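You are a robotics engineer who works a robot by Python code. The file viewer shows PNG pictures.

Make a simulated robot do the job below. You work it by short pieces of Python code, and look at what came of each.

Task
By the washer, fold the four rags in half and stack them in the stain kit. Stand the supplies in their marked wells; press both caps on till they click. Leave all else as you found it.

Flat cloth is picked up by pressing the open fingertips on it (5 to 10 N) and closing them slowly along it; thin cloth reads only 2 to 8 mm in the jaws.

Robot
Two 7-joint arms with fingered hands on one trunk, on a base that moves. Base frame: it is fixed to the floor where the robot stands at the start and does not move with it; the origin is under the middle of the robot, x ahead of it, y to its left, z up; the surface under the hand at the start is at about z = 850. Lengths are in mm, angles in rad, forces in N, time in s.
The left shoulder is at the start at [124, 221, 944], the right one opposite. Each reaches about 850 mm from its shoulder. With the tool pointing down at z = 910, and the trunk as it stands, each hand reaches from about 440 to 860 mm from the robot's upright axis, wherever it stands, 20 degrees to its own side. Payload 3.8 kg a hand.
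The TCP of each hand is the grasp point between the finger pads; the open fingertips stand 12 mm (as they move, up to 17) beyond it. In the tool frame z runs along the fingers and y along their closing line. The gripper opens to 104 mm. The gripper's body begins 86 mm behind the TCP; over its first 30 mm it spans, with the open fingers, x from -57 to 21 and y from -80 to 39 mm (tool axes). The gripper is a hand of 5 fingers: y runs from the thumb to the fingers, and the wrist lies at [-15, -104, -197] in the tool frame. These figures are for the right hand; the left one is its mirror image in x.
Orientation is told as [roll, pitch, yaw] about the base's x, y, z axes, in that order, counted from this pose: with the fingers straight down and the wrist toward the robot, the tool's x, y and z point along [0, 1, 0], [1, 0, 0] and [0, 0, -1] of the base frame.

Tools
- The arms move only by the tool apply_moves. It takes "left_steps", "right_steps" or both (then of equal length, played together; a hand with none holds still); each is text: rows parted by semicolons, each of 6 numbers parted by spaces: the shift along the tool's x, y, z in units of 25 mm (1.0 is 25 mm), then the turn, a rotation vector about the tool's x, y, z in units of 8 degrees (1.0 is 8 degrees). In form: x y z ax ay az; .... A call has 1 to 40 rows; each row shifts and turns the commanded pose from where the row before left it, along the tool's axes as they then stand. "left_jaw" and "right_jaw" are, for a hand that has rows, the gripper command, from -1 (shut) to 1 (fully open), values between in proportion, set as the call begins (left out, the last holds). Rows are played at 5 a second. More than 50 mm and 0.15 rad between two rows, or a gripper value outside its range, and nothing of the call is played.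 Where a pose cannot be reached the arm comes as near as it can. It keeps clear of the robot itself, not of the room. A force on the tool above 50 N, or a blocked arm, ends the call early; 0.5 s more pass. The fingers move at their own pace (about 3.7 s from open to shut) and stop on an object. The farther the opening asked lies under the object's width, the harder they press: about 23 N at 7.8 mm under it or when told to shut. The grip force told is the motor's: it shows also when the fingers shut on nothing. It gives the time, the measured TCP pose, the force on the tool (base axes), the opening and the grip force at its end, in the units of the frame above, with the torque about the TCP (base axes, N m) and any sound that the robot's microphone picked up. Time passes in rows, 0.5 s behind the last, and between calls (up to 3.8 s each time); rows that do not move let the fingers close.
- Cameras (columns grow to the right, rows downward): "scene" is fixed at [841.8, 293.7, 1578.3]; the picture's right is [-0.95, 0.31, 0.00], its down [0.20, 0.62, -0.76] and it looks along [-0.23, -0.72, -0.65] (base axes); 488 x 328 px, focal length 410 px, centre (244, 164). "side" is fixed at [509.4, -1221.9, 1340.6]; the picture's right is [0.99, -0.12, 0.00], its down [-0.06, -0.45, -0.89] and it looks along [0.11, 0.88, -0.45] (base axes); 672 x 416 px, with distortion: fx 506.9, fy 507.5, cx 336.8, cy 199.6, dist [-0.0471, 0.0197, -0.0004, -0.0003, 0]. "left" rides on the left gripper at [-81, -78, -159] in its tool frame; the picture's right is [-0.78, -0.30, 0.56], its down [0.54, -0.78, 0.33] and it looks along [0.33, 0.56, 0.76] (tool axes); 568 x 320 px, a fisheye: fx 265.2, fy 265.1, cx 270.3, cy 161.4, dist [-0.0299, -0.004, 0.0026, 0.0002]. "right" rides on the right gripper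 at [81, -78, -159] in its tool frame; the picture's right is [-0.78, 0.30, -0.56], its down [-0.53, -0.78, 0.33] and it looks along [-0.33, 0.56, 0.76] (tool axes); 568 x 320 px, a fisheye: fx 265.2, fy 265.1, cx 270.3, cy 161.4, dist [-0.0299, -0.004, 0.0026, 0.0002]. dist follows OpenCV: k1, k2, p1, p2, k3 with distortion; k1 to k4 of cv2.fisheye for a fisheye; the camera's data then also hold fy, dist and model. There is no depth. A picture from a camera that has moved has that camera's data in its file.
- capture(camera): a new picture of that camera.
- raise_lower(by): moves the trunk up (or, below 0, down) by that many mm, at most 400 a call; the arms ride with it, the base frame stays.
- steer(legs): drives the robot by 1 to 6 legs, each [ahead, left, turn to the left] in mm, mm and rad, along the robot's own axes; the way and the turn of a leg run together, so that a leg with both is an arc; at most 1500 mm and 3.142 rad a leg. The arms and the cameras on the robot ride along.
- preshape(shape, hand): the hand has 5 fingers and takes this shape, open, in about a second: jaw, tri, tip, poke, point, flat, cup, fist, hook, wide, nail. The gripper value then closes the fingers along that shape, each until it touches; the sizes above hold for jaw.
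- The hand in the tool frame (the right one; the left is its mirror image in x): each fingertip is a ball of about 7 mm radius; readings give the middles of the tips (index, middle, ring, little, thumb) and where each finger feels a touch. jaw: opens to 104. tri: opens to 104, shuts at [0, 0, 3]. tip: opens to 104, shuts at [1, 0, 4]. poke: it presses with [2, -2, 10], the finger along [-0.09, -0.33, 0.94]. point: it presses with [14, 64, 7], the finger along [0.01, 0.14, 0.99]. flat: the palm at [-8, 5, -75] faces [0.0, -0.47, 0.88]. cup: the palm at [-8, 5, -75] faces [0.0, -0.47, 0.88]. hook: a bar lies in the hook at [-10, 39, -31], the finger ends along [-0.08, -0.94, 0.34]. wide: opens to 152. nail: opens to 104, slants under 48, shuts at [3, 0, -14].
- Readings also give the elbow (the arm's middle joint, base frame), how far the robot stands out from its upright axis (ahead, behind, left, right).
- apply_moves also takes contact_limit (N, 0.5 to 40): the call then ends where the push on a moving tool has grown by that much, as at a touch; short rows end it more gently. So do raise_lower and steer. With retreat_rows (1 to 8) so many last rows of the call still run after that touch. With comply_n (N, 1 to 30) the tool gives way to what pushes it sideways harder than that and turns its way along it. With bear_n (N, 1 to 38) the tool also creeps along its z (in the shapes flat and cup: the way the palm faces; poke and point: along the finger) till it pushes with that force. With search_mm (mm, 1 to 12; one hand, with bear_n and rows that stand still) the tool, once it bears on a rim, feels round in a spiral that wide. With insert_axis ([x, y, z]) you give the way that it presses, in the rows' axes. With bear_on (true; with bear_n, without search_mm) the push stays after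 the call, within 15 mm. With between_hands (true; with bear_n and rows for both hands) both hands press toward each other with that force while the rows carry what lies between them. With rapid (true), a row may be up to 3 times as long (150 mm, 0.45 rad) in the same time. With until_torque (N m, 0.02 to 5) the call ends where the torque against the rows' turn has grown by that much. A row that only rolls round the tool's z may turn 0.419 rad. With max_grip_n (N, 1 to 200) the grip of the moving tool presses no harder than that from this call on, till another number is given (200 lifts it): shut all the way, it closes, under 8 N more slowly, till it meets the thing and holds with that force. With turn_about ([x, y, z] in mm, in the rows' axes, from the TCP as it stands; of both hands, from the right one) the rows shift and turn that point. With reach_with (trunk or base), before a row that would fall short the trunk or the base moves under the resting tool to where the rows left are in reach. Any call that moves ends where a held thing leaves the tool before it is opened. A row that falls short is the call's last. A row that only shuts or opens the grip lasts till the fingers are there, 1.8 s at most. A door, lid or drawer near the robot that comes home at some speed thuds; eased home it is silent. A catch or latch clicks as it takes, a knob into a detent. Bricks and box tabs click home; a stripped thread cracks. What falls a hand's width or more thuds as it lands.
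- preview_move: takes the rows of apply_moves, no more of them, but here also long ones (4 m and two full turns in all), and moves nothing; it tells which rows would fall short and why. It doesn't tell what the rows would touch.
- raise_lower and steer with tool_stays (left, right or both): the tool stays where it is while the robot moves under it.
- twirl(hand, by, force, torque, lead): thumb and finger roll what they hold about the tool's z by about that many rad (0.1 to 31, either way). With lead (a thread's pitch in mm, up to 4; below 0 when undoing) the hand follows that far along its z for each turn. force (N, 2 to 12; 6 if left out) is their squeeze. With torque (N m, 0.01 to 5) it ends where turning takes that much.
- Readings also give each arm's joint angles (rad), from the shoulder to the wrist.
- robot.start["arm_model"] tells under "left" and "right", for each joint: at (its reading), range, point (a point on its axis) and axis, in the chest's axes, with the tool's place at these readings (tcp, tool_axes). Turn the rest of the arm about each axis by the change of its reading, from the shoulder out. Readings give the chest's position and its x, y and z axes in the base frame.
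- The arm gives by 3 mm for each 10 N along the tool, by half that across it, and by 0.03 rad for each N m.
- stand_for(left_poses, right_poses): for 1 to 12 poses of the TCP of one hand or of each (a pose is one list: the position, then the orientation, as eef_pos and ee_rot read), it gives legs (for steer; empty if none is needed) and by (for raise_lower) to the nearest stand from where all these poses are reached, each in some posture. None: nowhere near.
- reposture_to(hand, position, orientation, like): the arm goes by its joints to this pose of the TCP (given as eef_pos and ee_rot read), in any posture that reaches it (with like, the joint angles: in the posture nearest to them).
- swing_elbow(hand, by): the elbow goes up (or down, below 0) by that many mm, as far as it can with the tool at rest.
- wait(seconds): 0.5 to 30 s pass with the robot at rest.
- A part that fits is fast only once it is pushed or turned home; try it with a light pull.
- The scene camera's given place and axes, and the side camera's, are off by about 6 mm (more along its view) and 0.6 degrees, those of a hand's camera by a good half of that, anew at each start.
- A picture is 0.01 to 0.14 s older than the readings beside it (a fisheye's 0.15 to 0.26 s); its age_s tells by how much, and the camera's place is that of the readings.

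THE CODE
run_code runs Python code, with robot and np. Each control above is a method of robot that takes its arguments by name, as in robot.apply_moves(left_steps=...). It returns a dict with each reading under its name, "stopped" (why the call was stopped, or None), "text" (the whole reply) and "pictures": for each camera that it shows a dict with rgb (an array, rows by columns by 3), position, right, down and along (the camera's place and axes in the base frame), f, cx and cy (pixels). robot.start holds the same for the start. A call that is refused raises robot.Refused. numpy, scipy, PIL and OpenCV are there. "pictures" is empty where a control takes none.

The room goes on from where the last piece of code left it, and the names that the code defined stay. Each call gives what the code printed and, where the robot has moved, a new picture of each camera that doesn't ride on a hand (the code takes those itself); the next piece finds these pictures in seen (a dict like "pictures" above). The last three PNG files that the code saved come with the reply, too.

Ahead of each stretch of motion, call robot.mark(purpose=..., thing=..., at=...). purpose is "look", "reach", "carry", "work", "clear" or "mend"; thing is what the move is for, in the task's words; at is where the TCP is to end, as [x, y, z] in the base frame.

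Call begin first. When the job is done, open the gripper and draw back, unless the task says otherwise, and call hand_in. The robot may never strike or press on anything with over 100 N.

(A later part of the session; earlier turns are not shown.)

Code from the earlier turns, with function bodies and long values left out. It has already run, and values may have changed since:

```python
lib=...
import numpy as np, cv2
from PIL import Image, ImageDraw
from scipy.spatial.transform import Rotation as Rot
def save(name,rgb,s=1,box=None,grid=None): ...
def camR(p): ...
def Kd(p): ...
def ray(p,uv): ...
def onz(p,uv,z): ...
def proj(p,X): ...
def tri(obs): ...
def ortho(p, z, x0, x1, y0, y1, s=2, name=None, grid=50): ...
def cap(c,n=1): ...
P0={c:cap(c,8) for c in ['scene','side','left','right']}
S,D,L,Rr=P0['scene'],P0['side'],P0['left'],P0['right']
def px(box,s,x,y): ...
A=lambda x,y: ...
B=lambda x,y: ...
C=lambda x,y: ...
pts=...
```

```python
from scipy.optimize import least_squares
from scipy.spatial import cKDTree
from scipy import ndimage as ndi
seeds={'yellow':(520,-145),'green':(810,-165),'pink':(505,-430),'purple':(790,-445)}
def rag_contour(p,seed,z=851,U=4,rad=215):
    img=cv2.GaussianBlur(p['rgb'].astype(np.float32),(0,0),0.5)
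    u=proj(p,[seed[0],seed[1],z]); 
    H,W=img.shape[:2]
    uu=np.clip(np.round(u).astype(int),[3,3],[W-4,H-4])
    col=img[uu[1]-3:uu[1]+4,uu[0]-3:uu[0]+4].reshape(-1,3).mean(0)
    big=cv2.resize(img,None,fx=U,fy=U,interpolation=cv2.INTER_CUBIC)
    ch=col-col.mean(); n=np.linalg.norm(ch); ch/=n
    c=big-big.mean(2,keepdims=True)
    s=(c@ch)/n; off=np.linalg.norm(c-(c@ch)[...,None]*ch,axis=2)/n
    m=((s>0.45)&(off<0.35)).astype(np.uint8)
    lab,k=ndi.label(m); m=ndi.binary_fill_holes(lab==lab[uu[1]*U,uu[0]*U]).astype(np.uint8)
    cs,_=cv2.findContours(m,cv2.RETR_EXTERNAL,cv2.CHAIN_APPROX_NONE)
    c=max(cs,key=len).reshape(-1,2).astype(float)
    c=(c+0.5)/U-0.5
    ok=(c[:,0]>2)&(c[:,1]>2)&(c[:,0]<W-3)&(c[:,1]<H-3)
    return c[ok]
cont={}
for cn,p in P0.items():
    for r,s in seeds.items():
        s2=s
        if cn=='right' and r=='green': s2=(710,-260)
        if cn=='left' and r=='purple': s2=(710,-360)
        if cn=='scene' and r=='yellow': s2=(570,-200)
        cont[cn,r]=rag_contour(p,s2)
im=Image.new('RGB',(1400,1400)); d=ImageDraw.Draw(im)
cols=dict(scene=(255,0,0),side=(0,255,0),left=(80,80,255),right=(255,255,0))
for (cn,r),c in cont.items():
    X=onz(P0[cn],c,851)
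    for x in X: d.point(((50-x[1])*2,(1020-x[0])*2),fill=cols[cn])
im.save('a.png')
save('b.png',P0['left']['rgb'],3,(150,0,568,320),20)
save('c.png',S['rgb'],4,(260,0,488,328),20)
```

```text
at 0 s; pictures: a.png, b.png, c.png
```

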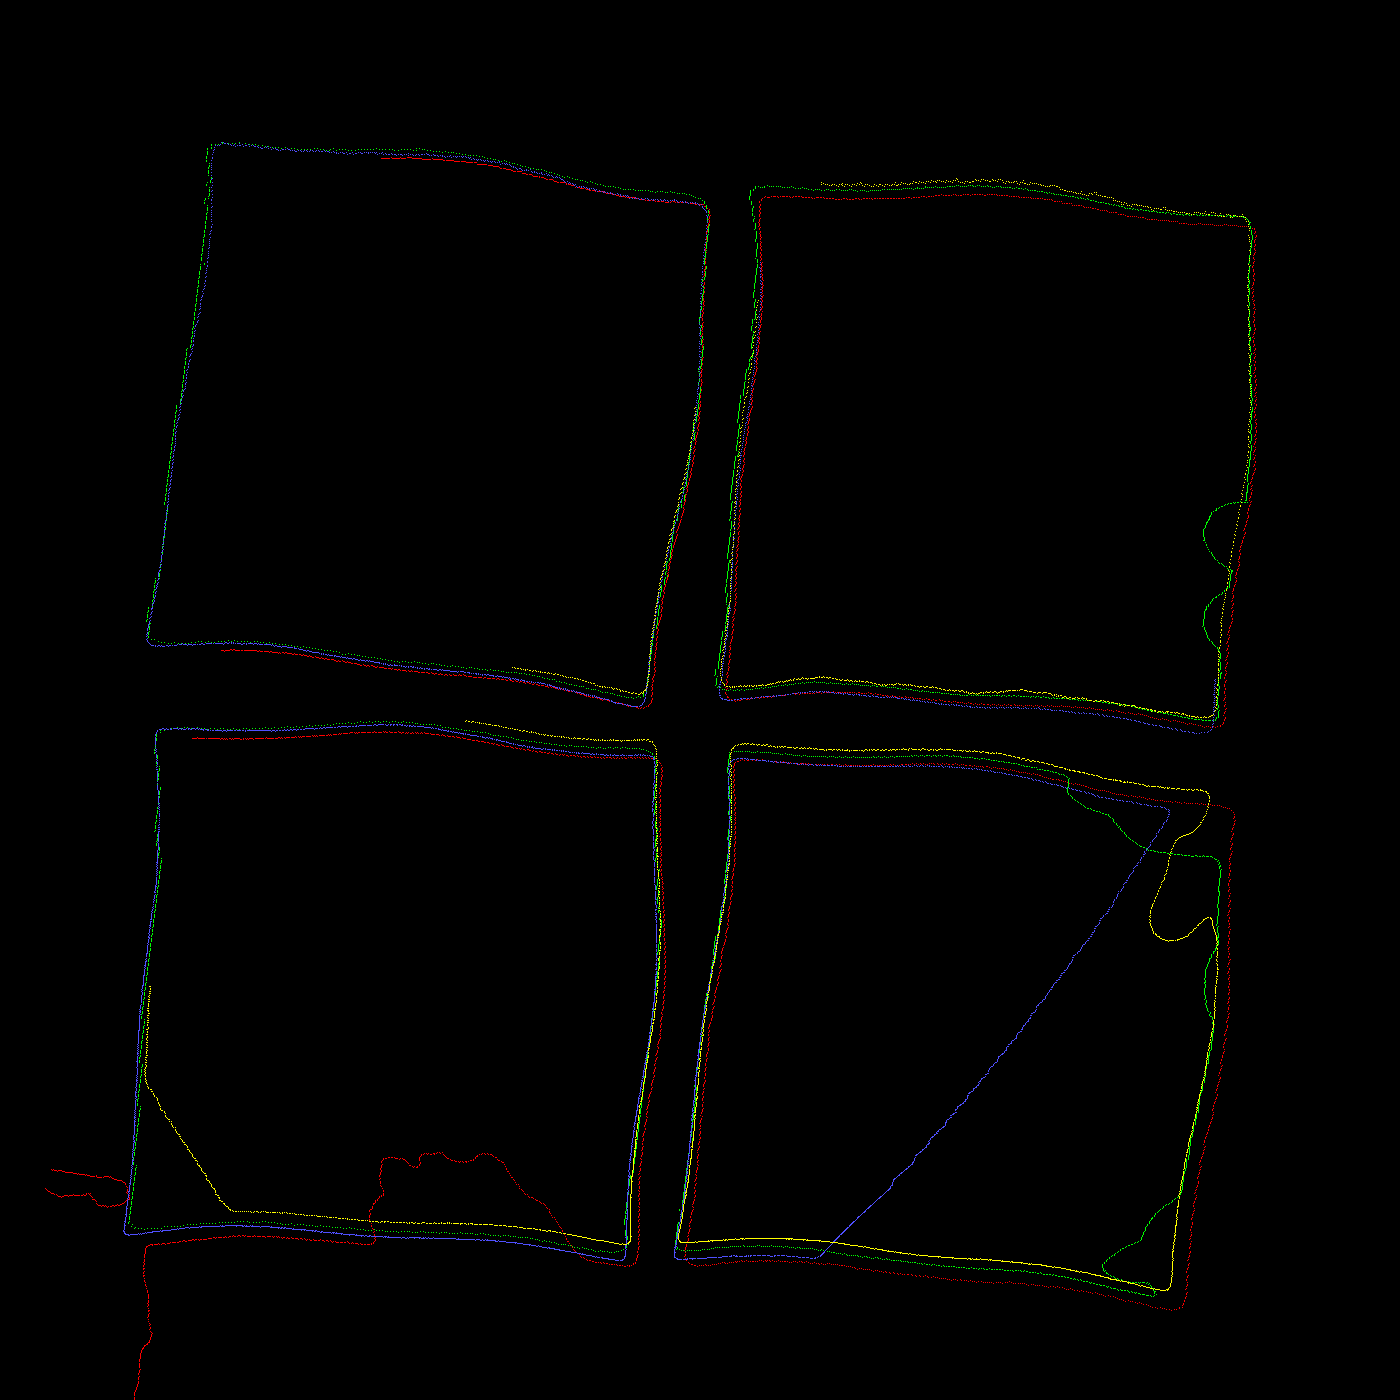

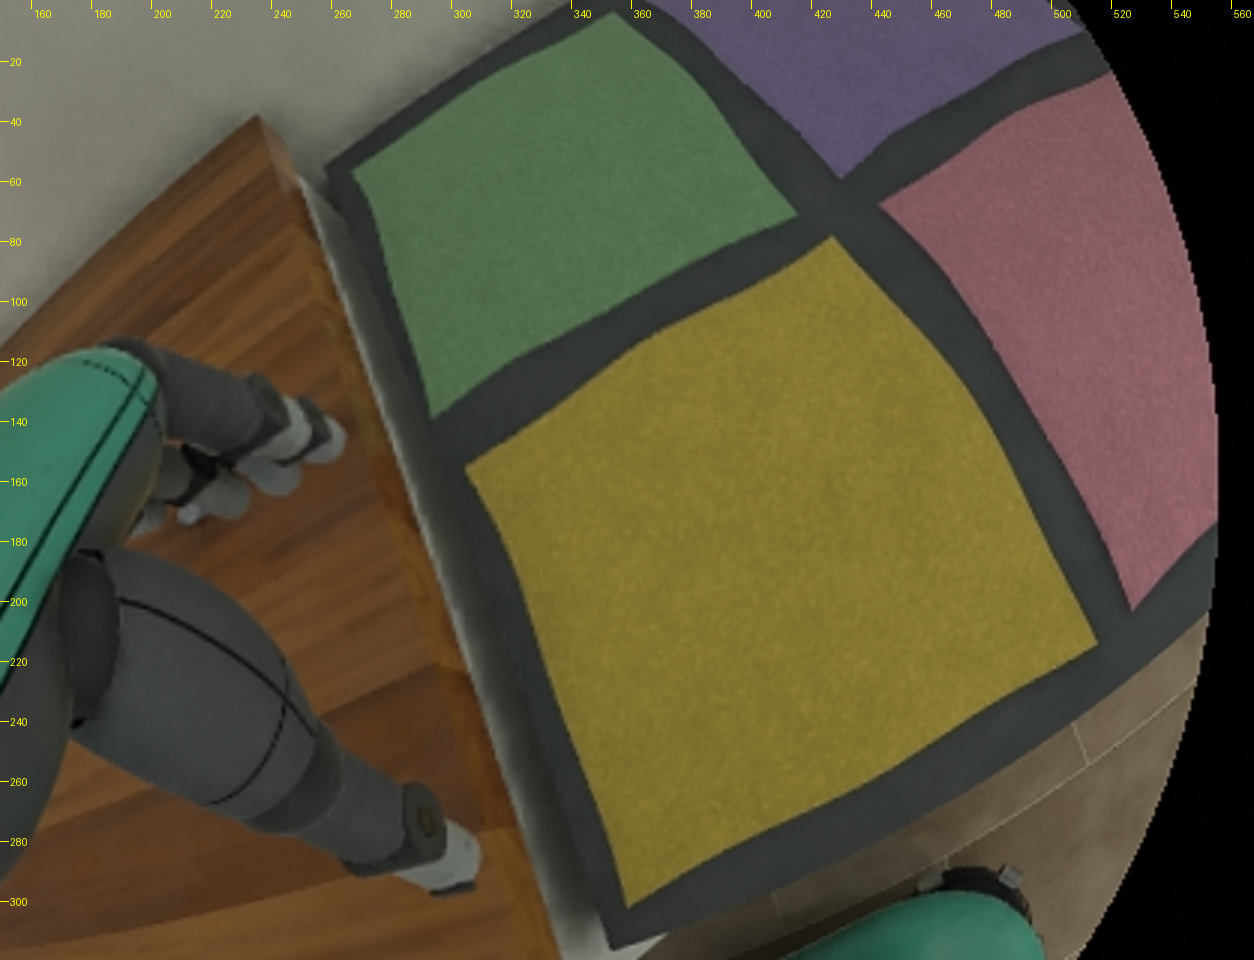

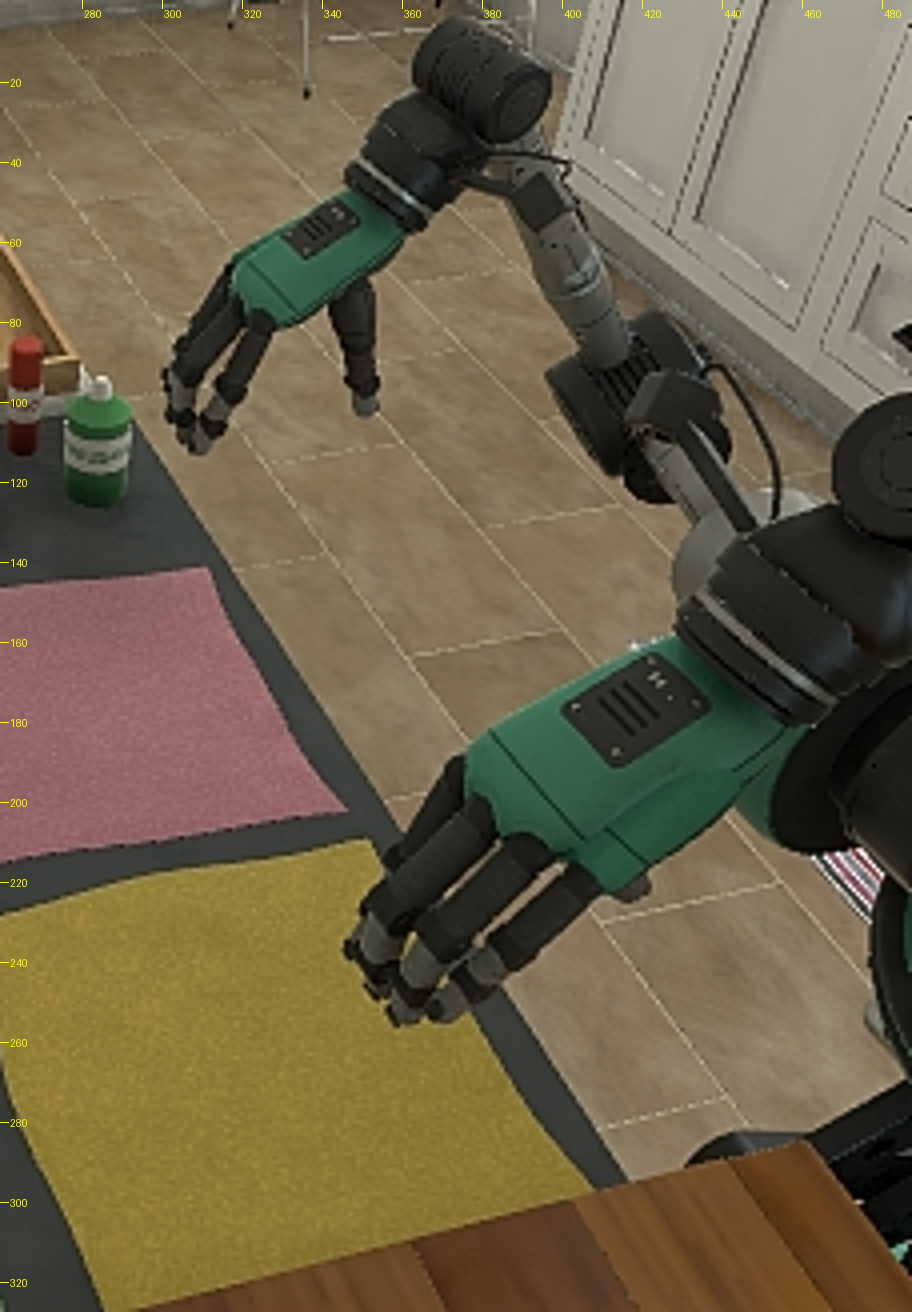

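```python
def corr(p,x):
    # x: 3 shift (cam axes, mm), 3 rot (cam axes, rad)
    R=camR(p); q=dict(p); R2=R@Rot.from_rotvec(x[3:]).as_matrix()
    q['position']=np.array(p['position'])+R@x[:3]; q['right'],q['down'],q['along']=R2.T
    return q
names=['scene','side','left','right']
sig={'scene':[5,5,8,.008,.008,.008],'side':[5,5,8,.008,.008,.008],'left':[3,3,4,.006,.006,.006],'right':[3,3,4,.006,.006,.006]}
sg=np.concatenate([sig[n] for n in names])
x=np.zeros(24)
sub={k:v[::6] for k,v in cont.items()}
for it,thr in enumerate([9,6,4,3,2.5]):
    cams={n:corr(P0[n],x[6*i:6*i+6]) for i,n in enumerate(names)}
    M=[]
    for r in seeds:
        for i,a in enumerate(names):
            for b in names[i+1:]:
                Xa=onz(cams[a],sub[a,r],851)[:,:2]; Xb=onz(cams[b],cont[b,r],851)[:,:2]
                dd,j=cKDTree(Xb).query(Xa); ok=(dd<thr)&(j>15)&(j<len(Xb)-16)
                j=j[ok]; t=Xb[j+15]-Xb[j-15]; ln=np.linalg.norm(t,axis=1); n=np.c_[t[:,1],-t[:,0]]/ln[:,None]
                if ok.sum()>3: M.append((a,b,sub[a,r][ok],cont[b,r][j],n))
    def res(y):
        cams={n:corr(P0[n],(y*sg)[6*i:6*i+6]) for i,n in enumerate(names)}
        o=[((onz(cams[a],ua,851)-onz(cams[b],ub,851))[:,:2]*n).sum(1)/6 for a,b,ua,ub,n in M]
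        for k,(a,b) in pts.items(): o.append(np.concatenate(tri2([(cams['scene'],a),(cams['side'],b)]))/0.7)
        return np.concatenate(o+[y])
    def tri2(obs):
        X,_=tri(obs); return [proj(p,X)-np.array(uv) for p,uv in obs]
    s=least_squares(res,x/sg); x=s.x*sg
    print(it,np.sqrt(np.mean(s.fun**2))*6,np.round(s.x,1))
CX={n:x[6*i:6*i+6] for i,n in enumerate(names)}
S,D,L,Rr=[corr(P0[n],CX[n]) for n in names]
for k,(a,b) in pts.items(): print(k,tri([(S,a),(D,b)]))
E=lambda x,y: px((150,0),3,x,y); F=lambda x,y: px((260,0),4,x,y); G=lambda x,y: px((180,100),5,x,y)
print('counter far corner',tri([(L,E(259,115)),(D,G(1451,131))]))
print('counter far corner low',tri([(L,E(294,176)),(D,G(1445,197))]))
print('counter near corner',tri([(S,F(806,1141)),(D,G(160,155))]))
print('cabinets',onz(S,[F(585,225),F(840,440)],0),'rack',onz(S,F(306,97),0))
print('base front',onz(L,E(960,895),250),onz(L,E(965,868),150))
```

```text
0 1.6848187140227115 [-0.3  0.1  0.8 -0.4 -0.   0.4 -0.4  0.3  0.9  0.2  0.1 -0.   0.3 -0.5  0.8 -0.3  0.4 -1.1 -0.4  0.3 -0.4 -0.3 -0.1 -0.6]
1 1.053261296456804 [-0.3  0.4  0.5 -0.2 -0.2  0.6 -0.3  0.2  0.4  0.1  0.1 -0.   0.1 -0.5  0.8 -0.2  0.4 -1.3 -0.1  0.4 -0.8 -0.4 -0.1 -0.5]
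2 0.8647506453820888 [-0.3  0.5  0.4 -0.1 -0.2  0.6 -0.2  0.2  0.3  0.1  0.1  0.   0.1 -0.5  0.8 -0.1  0.3 -1.4 -0.1  0.4 -1.  -0.5 -0.  -0.5]
3 0.803768136021492 [-0.3  0.5  0.4 -0.1 -0.2  0.7 -0.2  0.2  0.2  0.1  0.1  0.   0.1 -0.5  0.8 -0.1  0.3 -1.4 -0.1  0.4 -1.  -0.5  0.  -0.4]
4 0.7808376753049221 [-0.3  0.5  0.4 -0.1 -0.2  0.7 -0.2  0.1  0.2  0.1  0.1  0.   0.1 -0.5  0.8 -0.1  0.3 -1.4 -0.1  0.4 -1.  -0.5  0.  -0.4]
kit near-left far top (array([ 717.2, -804.4,  884.7]), [array([-0.1, -0. ]), array([-0.3,  0. ])])
kit near robot top (array([ 370.9, -783.4,  884.2]), [array([ 0.2, -0.1]), array([0.5, 0.2])])
enz tip (array([ 603.7, -628.3,  945.1]), [array([-0.,  0.]), array([ 0., -0.])])
vin tip (array([ 412.1, -649.6,  950.1]), [array([-0.,  0.]), array([-0., -0.])])
stick top (array([ 443. , -721.3,  944.2]), [array([-0.1,  0. ]), array([-0.1, -0.1])])
soda top (array([ 525.6, -648.6,  901.4]), [array([-0.1,  0. ]), array([-0.2, -0.1])])
perox top (array([ 669.5, -693.5,  943.7]), [array([-0.1,  0. ]), array([-0.2, -0. ])])
bluecap top (array([ 740.3, -599.3,  870.9]), [array([0.1, 0. ]), array([ 0.2, -0. ])])
greencap top (array([ 854.4, -636.9,  871.4]), [array([0., 0.]), array([ 0.1, -0. ])])
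counter far corner (array([1002.7,  -27.6,  919.5]), [array([-0.4, -0.3]), array([-0.2,  0.4])])
counter far corner low (array([1005. ,   -9.2,  864.6]), [array([-4.1, -3.8]), array([-3. ,  4.8])])
counter near corner (array([345.5,  17.5, 921.5]), [array([-1.1,  0.6]), array([-0.7, -0.5])])
cabinets [[-1437.8 -2324.3     0. ]
 [-1369.1 -1488.1     0. ]] rack [-1205.7 -3120.9    -0. ]
base front [ 197.4 -201.3  250. ] [ 204.1 -227.9  150. ]
at 0 s; pictures: none, as the robot has not moved
```

```python
lib2 = r'''
R0=np.array([[0,1,0],[1,0,0],[0,0,-1.]]).T
def Rm(rpy): return Rot.from_euler('xyz',rpy).as_matrix()@R0
def rpy(R): return Rot.from_matrix(R@R0.T).as_euler('xyz')
def pose(h,st=None):
    st=st or ST
    return np.array(st[h+'_eef_pos'],float),Rm(st[h+'_ee_rot'])
def rowstr(ps,p0,R):
    out=[]; p=p0
    for q,Q in ps:
        d=R.T@(np.array(q)-p)/25; w=Rot.from_matrix(R.T@Q).as_rotvec()/np.radians(8)
        out.append(' '.join('%.4f'%v for v in np.r_[d,w])); p=np.array(q,float); R=Q
    return '; '.join(out)
def interp(a,b,n,ease=False):
    w=Rot.from_matrix(a[1].T@b[1]).as_rotvec(); o=[]
    for i in range(1,n+1):
        t=i/n
        if ease: t=0.5*t+0.5*(3*t*t-2*t**3)
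        o.append((a[0]+(np.array(b[0])-a[0])*t,a[1]@Rot.from_rotvec(w*t).as_matrix()))
    return o
def nrows(a,b,v=35,w=0.11):
    return max(1,int(np.ceil(max(np.linalg.norm(np.array(b[0])-a[0])/v,np.linalg.norm(Rot.from_matrix(a[1].T@b[1]).as_rotvec())/w))))
def PZ(p,r=(0,0,0)): return (np.array(p,float),Rm(r))
def show(r,keys=None):
    print('t',r['time_s'],'stopped:',r['stopped'])
    for h in keys or ['left','right']:
        print(h,r[h+'_eef_pos'],r[h+'_ee_rot'],'F',r[h+'_force'],'T',r[h+'_torque'],'w',r[h+'_gripper_width'],'g',r[h+'_grip_force'],'q',r[h+'_joint angles'],'el',r[h+'_elbow'])
    known=('eef_pos','ee_rot','_force','_torque','gripper_width','joint angles','_elbow','_shape','_fingertips')
    print({k:v for k,v in r.items() if k not in ('text','pictures','time_s','stopped','chest axes') and not k.endswith(known)})
'''
open('lib2.py','w').write(lib2); exec(lib2)
ST=robot.start
def prev(lw,rw):
    kw={}
    if lw: kw['left_steps']=rowstr(lw,*pose('left'))
    if rw: kw['right_steps']=rowstr(rw,*pose('right'))
    r=robot.preview_move(**kw); print(r['text']); return r
for yaw in (0,0.15):
  for x in (510,810):
    print('---',yaw,x)
    lw=[PZ((x,82,950),(0,0,-yaw)),PZ((x,82,862),(0,0,-yaw)),PZ((x,82,1000),(0,0,-yaw)),PZ((600,82,1130),(0,-0.4,-yaw))]
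    rw=[PZ((x,-82,950),(0,0,yaw)),PZ((x,-82,862),(0,0,yaw)),PZ((x,-82,1000),(0,0,yaw)),PZ((600,-82,1130),(0,-0.4,yaw))]
    r=prev(lw,rw)
print(r.keys())
```

```text
--- 0 510
every row is in reach
left fingertips at the last pose, as now bent (base frame): [[654.0, 76.0, 1150.0], [655.0, 93.0, 1150.0], [655.0, 110.0, 1154.0], [645.0, 125.0, 1170.0], [546.0, 82.0, 1106.0]]
right fingertips at the last pose, as now bent (base frame): [[654.0, -76.0, 1151.0], [655.0, -93.0, 1150.0], [654.0, -110.0, 1154.0], [644.0, -125.0, 1171.0], [546.0, -82.0, 1106.0]]
--- 0 810
left hand would fall short: row 1, 3 (row 1: the arm is stretched; short by 8.0 mm and 0.0 rad; another posture of the arm reaches the last pose; with reach_with the robot looks for a place from which the rows are in reach)
right hand would fall short: row 1, 2, 3, 4 (row 1: joint 2 at its end (1 is at the shoulder); short by 122.0 mm and 0.0 rad; another posture of the arm reaches the last pose; with reach_with the robot looks for a place from which the rows are in reach)
left fingertips at the last pose, as now bent (base frame): [[654.0, 76.0, 1150.0], [655.0, 93.0, 1150.0], [655.0, 110.0, 1154.0], [645.0, 125.0, 1170.0], [546.0, 82.0, 1106.0]]
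right fingertips at the last pose, as now bent (base frame): [[654.0, -76.0, 1151.0], [655.0, -93.0, 1150.0], [654.0, -110.0, 1154.0], [644.0, -125.0, 1171.0], [546.0, -82.0, 1106.0]]
--- 0.15 510
every row is in reach
left fingertips at the last pose, as now bent (base frame): [[653.0, 68.0, 1150.0], [656.0, 85.0, 1150.0], [658.0, 102.0, 1154.0], [651.0, 118.0, 1170.0], [547.0, 90.0, 1106.0]]
right fingertips at the last pose, as now bent (base frame): [[652.0, -68.0, 1151.0], [656.0, -85.0, 1150.0], [657.0, -102.0, 1154.0], [650.0, -118.0, 1171.0], [546.0, -90.0, 1106.0]]
--- 0.15 810
left hand would fall short: row 1, 3 (row 1: the arm is stretched; short by 8.0 mm and 0.0 rad; another posture of the arm reaches the last pose; with reach_with the robot looks for a place from which the rows are in reach)
right hand would fall short: row 1, 2, 3, 4 (row 1: joint 2 at its end (1 is at the shoulder); short by 116.0 mm and 0.017 rad; another posture of the arm reaches the last pose; with reach_with the robot looks for a place from which the rows are in reach)
left fingertips at the last pose, as now bent (base frame): [[653.0, 68.0, 1150.0], [657.0, 85.0, 1150.0], [658.0, 102.0, 1154.0], [651.0, 118.0, 1170.0], [547.0, 90.0, 1106.0]]
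right fingertips at the last pose, as now bent (base frame): [[652.0, -68.0, 1151.0], [656.0, -85.0, 1150.0], [657.0, -102.0, 1154.0], [650.0, -118.0, 1171.0], [546.0, -90.0, 1106.0]]
dict_keys(['stopped', 'text', 'left hand would fall short', 'right hand would fall short', 'left fingertips at the last pose, as now bent (base frame)', 'right fingertips at the last pose, as now bent (base frame)', 'pictures'])
at 0 s; pictures: scene, side
```

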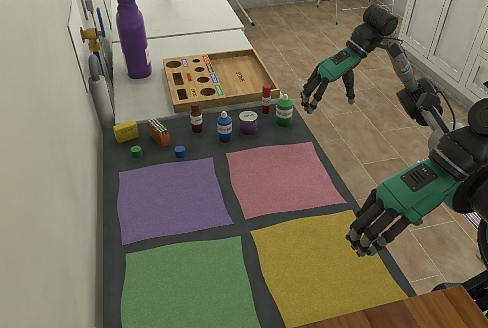

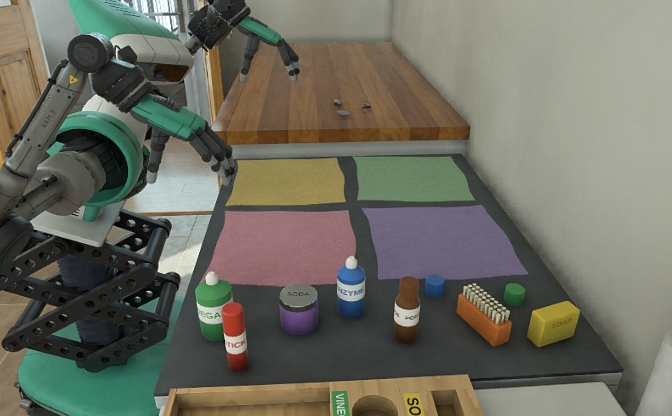

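```python
lib3=r'''
AM=robot.start['arm_model']
def fk(h,q,full=False):
    m=AM[h]; R=np.eye(3); t=np.zeros(3); pts=[]; axs=[]
    for i in range(7):
        p=np.array(m['point'][i]); a=np.array(m['axis'][i]); a=a/np.linalg.norm(a)
        pts.append(R@p+t); axs.append(R@a)
        Ri=Rot.from_rotvec(a*(q[i]-m['at'][i])).as_matrix()
        t=t+R@(p-Ri@p); R=R@Ri
    P=R@np.array(m['tcp'])+t; Q=R@np.array(m['tool_axes']).T
    return (P,Q,np.array(pts),np.array(axs)) if full else (P,Q)
def chest(st=None):
    st=st or ST
    return np.array(st['chest position'],float),np.array(st['chest axes'],float).T
def ik(h,target,q0,ch,iters=60,wq=0.0):
    c,Cc=ch; P=Cc.T@(target[0]-c); Q=Cc.T@target[1]; q=np.array(q0,float); rg=np.array(AM[h]['range'])
    for it in range(iters):
        p,R,pts,ax=fk(h,q,True)
        e=np.r_[(P-p)/300,Rot.from_matrix(Q@R.T).as_rotvec()]
        if np.linalg.norm(e)<1e-4: break
        J=np.r_[np.cross(ax,p-pts).T/300,ax.T]
        act=np.ones(7,bool)
        for k in range(3):
            Ja=J*act; dq=Ja.T@np.linalg.solve(Ja@Ja.T+1e-3*np.eye(6),e)
            bad=((q<=rg[:,0]+1e-6)&(dq<0))|((q>=rg[:,1]-1e-6)&(dq>0))
            if not bad.any(): break
            act&=~bad
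        dq*=min(1,0.3/(np.abs(dq).max()+1e-9)); q=np.clip(q+dq,rg[:,0],rg[:,1])
    p,R,pts,ax=fk(h,q,True)
    return q,np.linalg.norm(P-p),np.linalg.norm(Rot.from_matrix(Q@R.T).as_rotvec()),pts@Cc.T+c
'''
open('lib3.py','w').write(lib3); exec(lib3)
np.set_printoptions(precision=2,suppress=True,linewidth=170)
ch=chest()
for h in ('left','right'):
    p,R,pts_,ax=fk(h,ST[h+'_joint angles'],True); print(ch[0]+ch[1]@p, pts_@ch[1].T+ch[0])
rng=np.random.default_rng(0)
def sols(h,t,ch,n=40):
    rg=np.array(AM[h]['range']); o=[]
    for i in range(n):
        q,e,er,pp=ik(h,t,rng.uniform(rg[:,0],rg[:,1]),ch)
        if e<1 and er<0.01: o.append((np.min(np.minimum(q-rg[:,0],rg[:,1]-q)),q,pp[3]))
    o.sort(key=lambda a:-a[0]); return o
for t in [PZ((510,-82,862)),PZ((810,-82,862))]:
    print(t[0])
    for m,q,el in sols('right',t,ch,60)[:14]: print('  %.2f'%m,q,el.round())
for x,z in [(810,862),(810,1000),(510,862)]:
    print(robot.stand_for(left_poses=[[x,82,z,0,0,0]],right_poses=[[x,-82,z,0,0,0]]))
```

```text
[ 493.57  -44.26 1063.45] [[ 123.56  152.2   944.19]
 [ 123.56  221.2   944.2 ]
 [ 187.44  244.7   999.47]
 [ 338.72  271.33 1137.47]
 [ 369.55  180.68 1189.64]
 [ 389.35  -29.77 1260.88]
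 [ 422.41  -29.72 1216.9 ]]
[ 364.4  -471.67 1013.26] [[ 123.6  -152.    944.25]
 [ 123.6  -221.    944.25]
 [  99.54 -305.08  939.11]
 [  59.78 -507.37  950.81]
 [ 122.89 -520.02 1038.83]
 [ 260.64 -485.93 1210.95]
 [ 293.57 -486.1  1166.92]]
[510. -82. 862.]
  0.29 [ 2.12  0.8  -1.32  2.23  1.21 -1.68  1.36] [ 344. -411.  981.]
  0.29 [ 2.39  0.82 -1.59  2.23  1.32 -1.52  1.41] [ 326. -415. 1030.]
  0.29 [ 2.64  0.8  -1.83  2.23  1.42 -1.36  1.44] [ 306. -411. 1074.]
  0.27 [ 2.69  0.79 -1.89  2.23  1.44 -1.33  1.45] [ 301. -408. 1084.]
  0.21 [ 2.76  0.77 -1.95  2.23 -1.68  1.28 -1.69] [ 295. -405. 1096.]
  0.17 [-0.31  2.39  1.12  2.23  1.5  -1.23  1.46] [ 287. -400. 1110.]
  0.16 [ 1.86  0.73 -1.07  2.23 -2.05  1.84 -1.86] [ 359. -396.  929.]
  0.06 [ 1.72  0.65 -0.92  2.23  0.99 -1.95  1.22] [ 365. -380.  896.]
  0.03 [ 2.94  0.71 -2.13  2.23  1.54 -1.15  1.46] [ 275. -391. 1129.]
  0.03 [ 1.68  0.63 -0.89  2.23  0.96 -1.98  1.2 ] [ 367. -375.  887.]
  0.02 [ 1.67  0.62 -0.87  2.23  0.95 -1.99  1.19] [ 367. -373.  884.]
  0.01 [-0.02  2.55  0.83  2.23 -1.49  0.98 -1.69] [ 248. -366. 1167.]
  0.01 [-0.02  2.55  0.83  2.23  1.65 -0.98  1.46] [ 248. -366. 1167.]
  0.01 [ 1.65  0.61 -0.86  2.23  0.94 -2.    1.18] [ 368. -370.  880.]
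[810. -82. 862.]
  0.54 [ 2.18  0.14 -1.57  0.66  1.34 -1.18  0.56] [ 411. -233. 1001.]
  0.54 [ 2.18  0.14 -1.56  0.66  1.32 -1.19  0.56] [ 411. -233. 1000.]
  0.53 [ 2.09  0.13 -1.31  0.66  1.09 -1.26  0.53] [ 414. -230.  982.]
  0.48 [ 1.99  0.08 -0.98  0.66  0.79 -1.34  0.47] [ 417. -220.  961.]
  0.47 [ 1.98  0.07 -0.94  0.66  0.75 -1.35  0.46] [ 417. -219.  958.]
  0.46 [ 1.95  0.06 -0.86  0.66  0.67 -1.37  0.44] [ 417. -215.  954.]
  0.45 [ 2.36  0.09 -2.11  0.66  1.87 -1.02  0.56] [ 402. -222. 1037.]
  0.43 [ 2.24  0.14 -1.73  0.66 -1.65  1.13 -2.57] [ 409. -232. 1012.]
  0.43 [ 2.33  0.11 -2.    0.66 -1.39  1.05 -2.58] [ 404. -226. 1030.]
  0.43 [ 2.2   0.14 -1.62  0.66 -1.76  1.17 -2.58] [ 411. -233. 1005.]
  0.41 [ 2.15  0.14 -1.47  0.66 -1.9   1.21 -2.59] [ 413. -232.  994.]
  0.41 [ 1.91  0.01 -0.68  0.66  0.51 -1.4   0.39] [ 417. -205.  944.]
  0.39 [ 2.09  0.13 -1.3   0.66 -2.06  1.26 -2.61] [ 414. -230.  982.]
  0.35 [ 1.87 -0.05 -0.49  0.66  0.32 -1.42  0.34] [ 416. -193.  936.]
{'stopped': None, 'text': 'legs: [[150.0, -225.0, 0.0]]\nby: 0.0', 'legs': [[150.0, -225.0, 0.0]], 'by': 0.0, 'pictures': {}}
{'stopped': None, 'text': 'legs: None\nby: None', 'legs': None, 'by': None, 'pictures': {}}
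{'stopped': None, 'text': 'legs: []\nby: 0.0', 'legs': [], 'by': 0.0, 'pictures': {}}
at 0 s; pictures: scene, side
```

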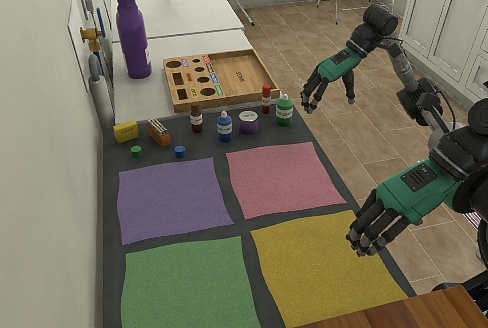

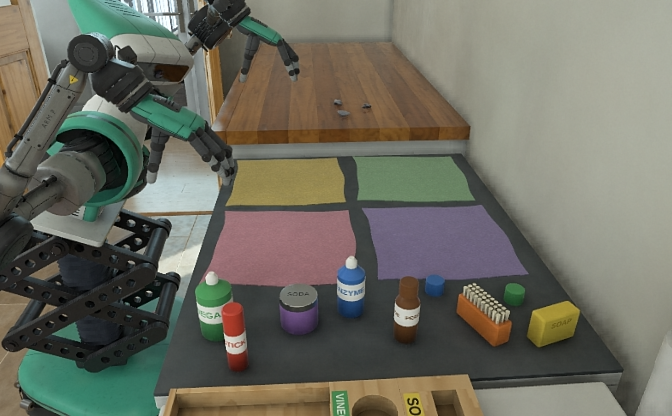

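```python
robot.mark(purpose='reach',thing='pink rag',at=[505,-430,862])
ST=robot.raise_lower(by=150); show(ST); print(ST['chest axes'])
```

```text
t 2.4 stopped: None
left [495.4, -45.1, 1211.5] [0.002, 0.002, -0.009] F [0.3, 0.0, 0.4] T [-0.01, 0.07, -0.01] w 103.8 g 0.2 q [2.011, 0.129, -1.019, 1.45, 1.107, -1.981, 1.108] el [335.0, 234.1, 1219.0]
right [366.5, -472.0, 1161.1] [-0.004, 0.007, 0.0] F [0.1, 0.0, 0.1] T [0.0, 0.01, -0.01] w 103.8 g 0.1 q [-0.093, 1.398, 1.168, 1.902, 1.55, -1.852, 0.176] el [63.1, -513.0, 1099.0]
{'trunk travel left (down, up)': [-206.0, 251.0], 'robot x, y, heading': [-2.5, 1.0, -0.002], 'stands out': [570.0, 320.0, 310.0, 570.0], 'chest position': [19.4, -0.4, 1131.0]}
[[0.986, 0.0002, -0.167], [-0.0001, 1.0, 0.0004], [0.167, -0.0003, 0.986]]
at 2 s; pictures: scene, side
```

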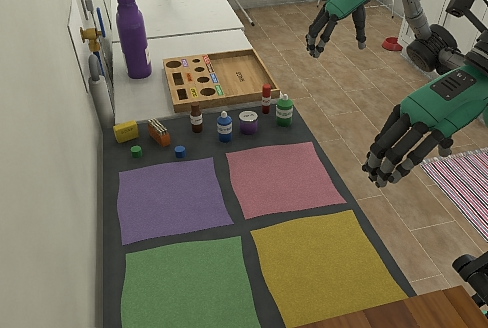

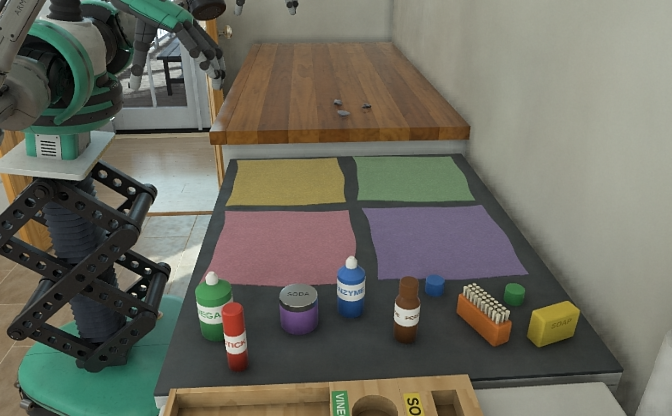

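```python
P1={c:cap(c,6) for c in ['scene','side','left','right']}
save('a.png',P1['left']['rgb'],2.5,None,20)
save('b.png',P1['right']['rgb'],2.5,None,20)
save('c.png',np.hstack([P0['side']['rgb'][100:416,0:260],P1['side']['rgb'][100:416,0:260]]),3,None,20)
```

```text
at 2 s; pictures: a.png, b.png, c.png
```

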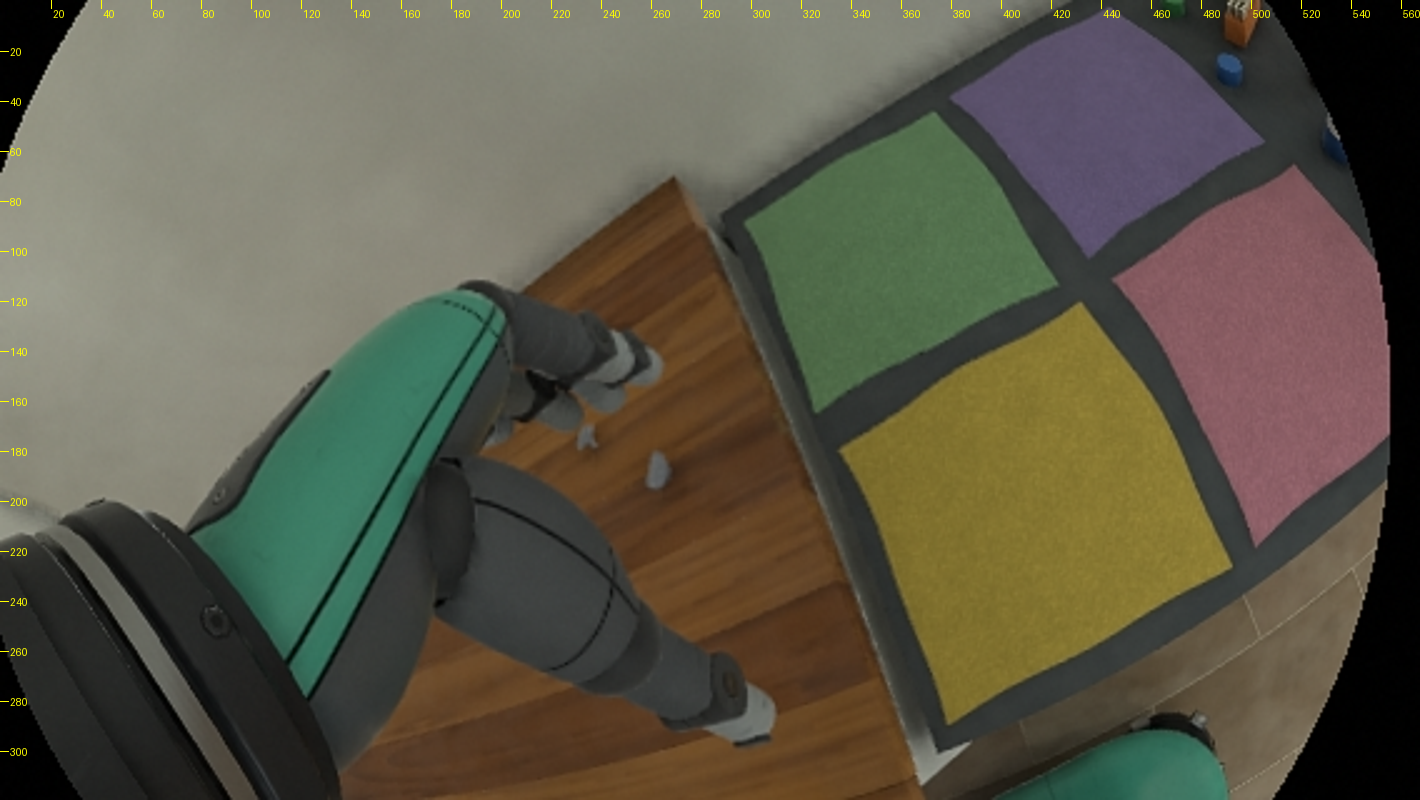

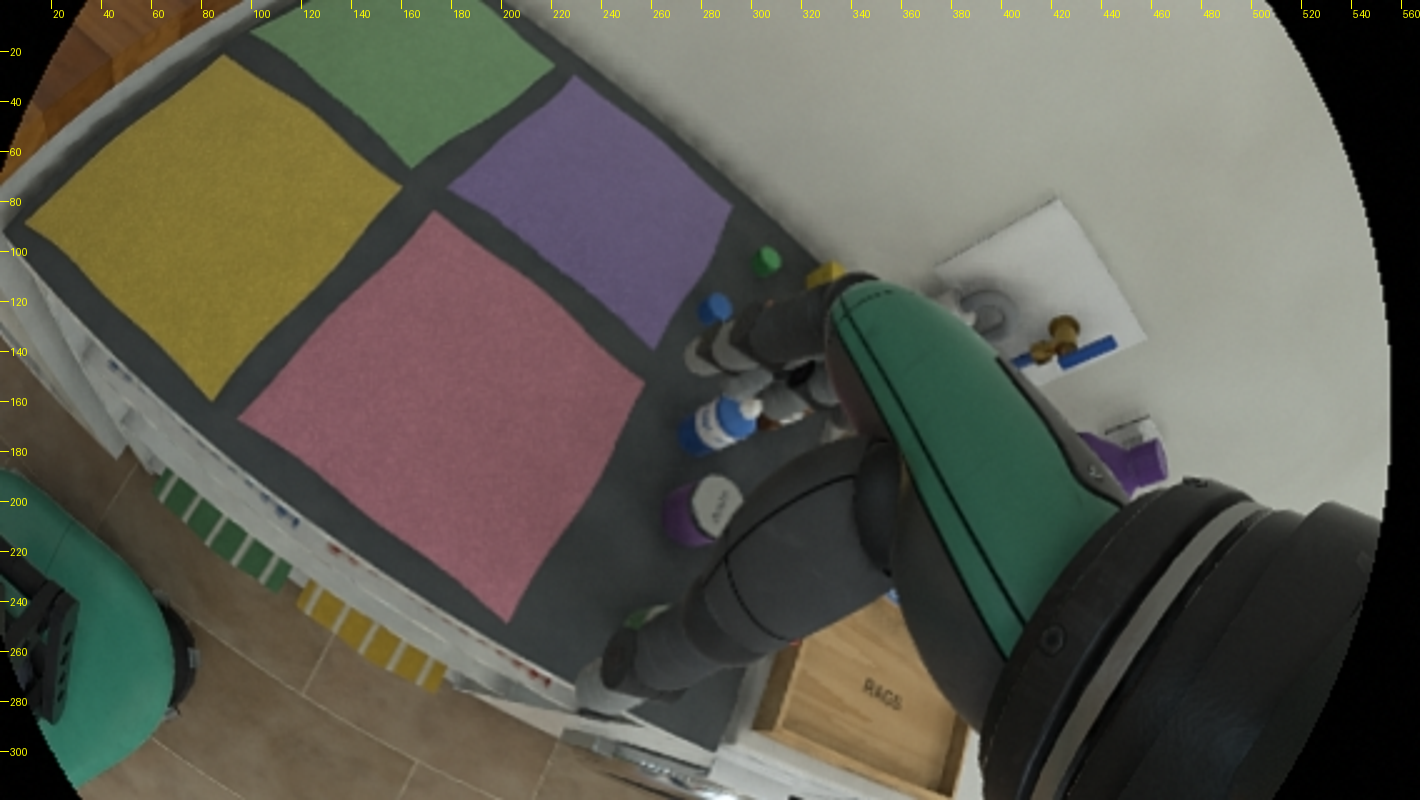

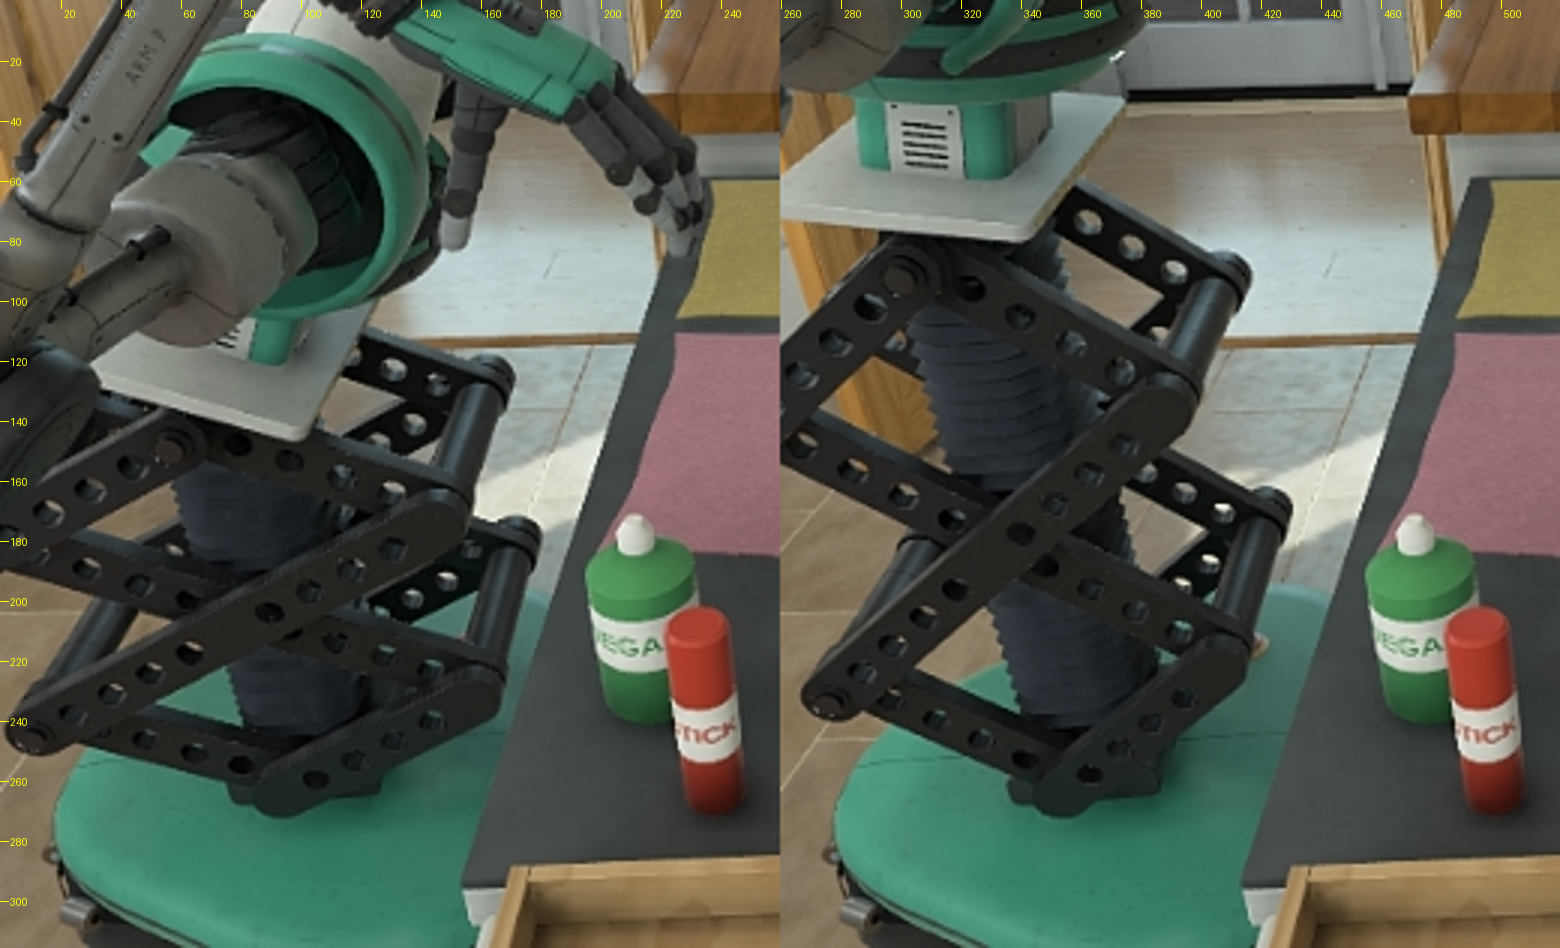

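```python
L1,R1=corr(P1['left'],CX['left']),corr(P1['right'],CX['right'])
H=lambda x,y: px((0,0),2.5,x,y)
print('wheel',tri([(L1,H(1199,719)),(R1,H(194,655))]))
for z in (100,200,300): print(z,onz(R1,[H(152,487),H(276,592),H(438,694),H(122,456)],z).round())
print('green stack',tri([(R1,H(276,592)),(Rr,px((0,0),2,221,1110-640))]),tri([(R1,H(438,694)),(Rr,px((0,0),2,365,1200-640))]))
def corners(X):
    c=X.mean(0); o=[]
    for d in [(-1,1),(-1,-1),(1,-1),(1,1)]:   # near-left, near-right, far-right, far-left
        o.append(X[np.argmax((X-c)@np.array(d))])
    return np.array(o)
RAG={}
for r,s in seeds.items():
    outs=[]
    for nm,p in [('L1',L1),('R1',R1),('S',corr(P1['scene'],CX['scene'])),('D',corr(P1['side'],CX['side']))]:
        X=onz(p,rag_contour(p,s),851)[:,:2]
        print(r,nm,corners(X).round().tolist())
        outs.append(X)
    RAG[r]=outs
```

```text
wheel (array([ 170.5 , -274.77,  192.72]), [array([0. , 0.1]), array([ 0.1, -0.1])])
100 [[ 372.  -51.  100.]
 [ 345. -349.  100.]
 [ 324. -695.  100.]
 [ 382.   33.  100.]]
200 [[ 365.  -79.  200.]
 [ 340. -353.  200.]
 [ 321. -670.  200.]
 [ 374.   -1.  200.]]
300 [[ 358. -107.  300.]
 [ 335. -356.  300.]
 [ 318. -645.  300.]
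 [ 366.  -36.  300.]]
green stack (array([ 342.48, -350.67,  142.95]), [array([-0., -0.]), array([0., 0.])]) (array([ 333.9 , -763.82, -176.08]), [array([ 0. , -0.1]), array([-0. ,  0.1])])
yellow L1 [[408.0, -18.0], [397.0, -265.0], [647.0, -279.0], [659.0, -32.0]]
yellow R1 [[409.0, -16.0], [398.0, -263.0], [647.0, -275.0], [656.0, -30.0]]
yellow S [[293.0, 57.0], [-255.0, -1232.0], [686.0, -1187.0], [657.0, -45.0]]
yellow D [[408.0, -17.0], [397.0, -264.0], [643.0, -277.0], [654.0, -30.0]]
green L1 [[703.0, -27.0], [675.0, -274.0], [925.0, -303.0], [951.0, -60.0]]
green R1 [[701.0, -27.0], [673.0, -271.0], [922.0, -298.0], [944.0, -185.0]]
green S [[700.0, -60.0], [672.0, -272.0], [921.0, -302.0], [944.0, -141.0]]
green D [[701.0, -27.0], [672.0, -272.0], [918.0, -303.0], [946.0, -55.0]]
pink L1 [[398.0, -292.0], [435.0, -506.0], [622.0, -564.0], [646.0, -319.0]]
pink R1 [[398.0, -289.0], [374.0, -534.0], [623.0, -559.0], [644.0, -315.0]]
pink S [[395.0, -291.0], [373.0, -535.0], [620.0, -561.0], [644.0, -315.0]]
pink D [[397.0, -288.0], [373.0, -528.0], [590.0, -559.0], [644.0, -315.0]]
purple L1 [[679.0, -313.0], [664.0, -561.0], [908.0, -579.0], [926.0, -333.0]]
purple R1 [[676.0, -312.0], [663.0, -556.0], [911.0, -570.0], [928.0, -329.0]]
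purple S [[675.0, -312.0], [662.0, -558.0], [908.0, -575.0], [924.0, -330.0]]
purple D [[677.0, -310.0], [660.0, -558.0], [910.0, -574.0], [924.0, -326.0]]
at 2 s; pictures: none, as the robot has not moved
```

```python
COR={'yellow':[(408,-17),(397,-264),(646,-277),(657,-31)],'green':[(702,-27),(673,-272),(922,-302),(949,-58)],
'pink':[(397,-290),(373,-535),(622,-561),(644,-316)],'purple':[(677,-312),(662,-558),(909,-574),(925,-330)]}
def pinch_pts(r,dl=38,dr=38,X=None):
    c=np.array(COR[r],float); ml=(c[0]+c[3])/2; mr=(c[1]+c[2])/2
    u=(ml-mr); W=np.linalg.norm(u); u/=W; f=np.array([u[1],-u[0]]); yaw=np.arctan2(f[1],f[0])
    out=[]
    for p in (ml-u*dl,mr+u*dr):
        s=(X-p)@u; t=(X-p)@f; k=np.abs(s)<6
        far=np.median(t[k&(t>100)&(t<140)]); near=np.median(t[k&(t<-100)&(t>-140)])
        print(r,p,'near/far',near,far)
        out.append(p+f*(far+near)/4)
    return out,yaw
PIN={}
for r in COR: PIN[r]=pinch_pts(r,X=np.vstack(RAG[r][:2])); print(PIN[r])
ch=chest()
for t in [PZ((520,-85,862)),PZ((480,-200,1050)),PZ((520,-85,1110),(0,-0.5,0)),PZ((510,-85,880),(0,-0.5,0)),PZ((710,-85,862)),PZ((710,-85,980))]:
    print(t[0])
    for m,q,el in [s for s in sols('right',t,ch,40) if s[1][4]>0][:6]: print('  %.2f'%m,q,el.round())
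```

```text
yellow [530.81 -61.96] near/far -119.29459669749204 128.28328767175313
yellow [ 523.19 -232.54] near/far -121.31251341443442 126.45615136124604
([array([533.05, -62.06]), array([ 524.48, -232.6 ])], np.float64(-0.044595160361708006))
green [821.18 -80.25] near/far -119.222612571608 129.88871482385588
green [ 801.82 -249.25] near/far -121.99173099679805 127.90995418738618
([array([823.83, -80.56]), array([ 803.29, -249.42])], np.float64(-0.1140227009512541))
pink [ 516.95 -340.83] near/far -118.5419477583667 128.13926270667557
pink [ 501.05 -510.17] near/far -120.76699130657832 126.13017324393795
([array([ 519.34, -341.06]), array([ 502.39, -510.29])], np.float64(-0.09360321939283792))
purple [ 798.6  -358.92] near/far -119.17718856817214 127.6610001172651
purple [ 787.9  -528.08] near/far -121.1447599263821 125.18005568102718
([array([ 800.72, -359.06]), array([ 788.91, -528.14])], np.float64(-0.06318110180612407))
[520. -85. 862.]
  0.49 [ 2.03  0.67 -2.08  2.01  0.94 -1.09  1.58] [ 297. -382. 1181.]
  0.43 [ 2.08  0.65 -2.13  2.01  0.96 -1.05  1.61] [ 298. -377. 1192.]
  0.02 [-1.14  2.46  1.09  2.01  0.93 -1.1   1.57] [ 297. -384. 1176.]
  0.00 [ 2.46  0.31 -2.57  2.01  1.09 -0.68  1.9 ] [ 288. -295. 1292.]
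  0.00 [-0.95  2.57  0.88  2.01  1.   -0.96  1.68] [ 298. -361. 1221.]
  0.00 [-0.95  2.57  0.88  2.01  1.   -0.96  1.68] [ 298. -361. 1221.]
[ 480. -200. 1050.]
  0.33 [ 2.27  1.16 -1.75  2.18  1.37 -1.37  1.05] [ 184. -477. 1193.]
  0.33 [ 1.86  1.15 -1.3   2.18  1.28 -1.52  1.01] [ 201. -477. 1149.]
  0.33 [-0.46  2.06  0.95  2.18  1.47 -1.2   1.07] [ 165. -468. 1242.]
  0.24 [ 2.73  1.07 -2.25  2.18  1.49 -1.17  1.08] [ 162. -466. 1249.]
  0.22 [-0.93  1.98  1.46  2.18  1.36 -1.39  1.04] [ 187. -478. 1186.]
  0.16 [-0.02  2.4   0.41  2.18  1.74 -0.8   1.06] [ 126. -409. 1340.]
[ 520.  -85. 1110.]
  0.25 [ 1.92  0.83 -1.38  2.26  0.74 -1.55  1.38] [ 272. -417. 1169.]
  0.25 [ 1.43  0.66 -0.9   2.26  0.5  -1.76  1.08] [ 297. -382. 1067.]
  0.22 [-0.93  2.3   1.47  2.26  0.84 -1.42  1.5 ] [ 253. -419. 1221.]
  0.22 [-0.67  2.34  1.22  2.26  0.92 -1.29  1.61] [ 231. -411. 1267.]
  0.01 [ 2.96  0.53 -2.4   2.26  1.06 -0.94  1.87] [ 168. -353. 1363.]
  0.00 [ 0.86 -0.13 -0.37  2.26  2.86  1.86 -2.94] [ 263. -174.  920.]
[510. -85. 880.]
  0.24 [ 1.44  0.84 -1.7   2.27  0.03 -1.43  1.65] [ 265. -419. 1058.]
  0.22 [ 2.1   0.59 -2.34  2.27  0.25 -1.36  2.16] [ 304. -366. 1196.]
  0.02 [ 0.41  0.49 -0.7   2.27  2.84  1.32 -2.28] [ 144. -342.  871.]
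  0.02 [-1.04  2.55  0.81  2.27  0.24 -1.36  2.15] [ 303. -367. 1195.]
  0.00 [ 0.01 -0.21 -0.35  2.27  2.68  1.04 -3.  ] [  42. -151.  840.]
  0.00 [-1.02  2.57  0.79  2.27  0.25 -1.35  2.17] [ 304. -363. 1200.]
[710. -85. 862.]
  0.72 [ 1.45  0.32 -1.25  1.07  0.79 -1.14  0.78] [ 335. -287. 1051.]
  0.72 [ 1.43  0.32 -1.22  1.07  0.77 -1.15  0.77] [ 334. -286. 1048.]
  0.57 [ 1.2   0.16 -0.73  1.07  0.39 -1.28  0.55] [ 320. -250.  994.]
  0.39 [ 1.09 -0.01 -0.39  1.07  0.1  -1.33  0.36] [ 307. -207.  970.]
  0.38 [ 1.08 -0.03 -0.37  1.07  0.07 -1.33  0.35] [ 306. -203.  968.]
  0.34 [ 1.07 -0.07 -0.3   1.07  0.01 -1.33  0.31] [ 304. -193.  966.]
[710. -85. 980.]
  0.61 [ 1.53  0.27 -0.99  1.08  0.73 -1.39  0.64] [ 344. -274. 1080.]
  0.59 [ 1.49  0.24 -0.92  1.08  0.67 -1.42  0.61] [ 343. -268. 1071.]
  0.18 [ 2.25  0.18 -2.39  1.08  1.91 -0.78  0.81] [ 323. -253. 1248.]
at 2 s; pictures: none, as the robot has not moved
```

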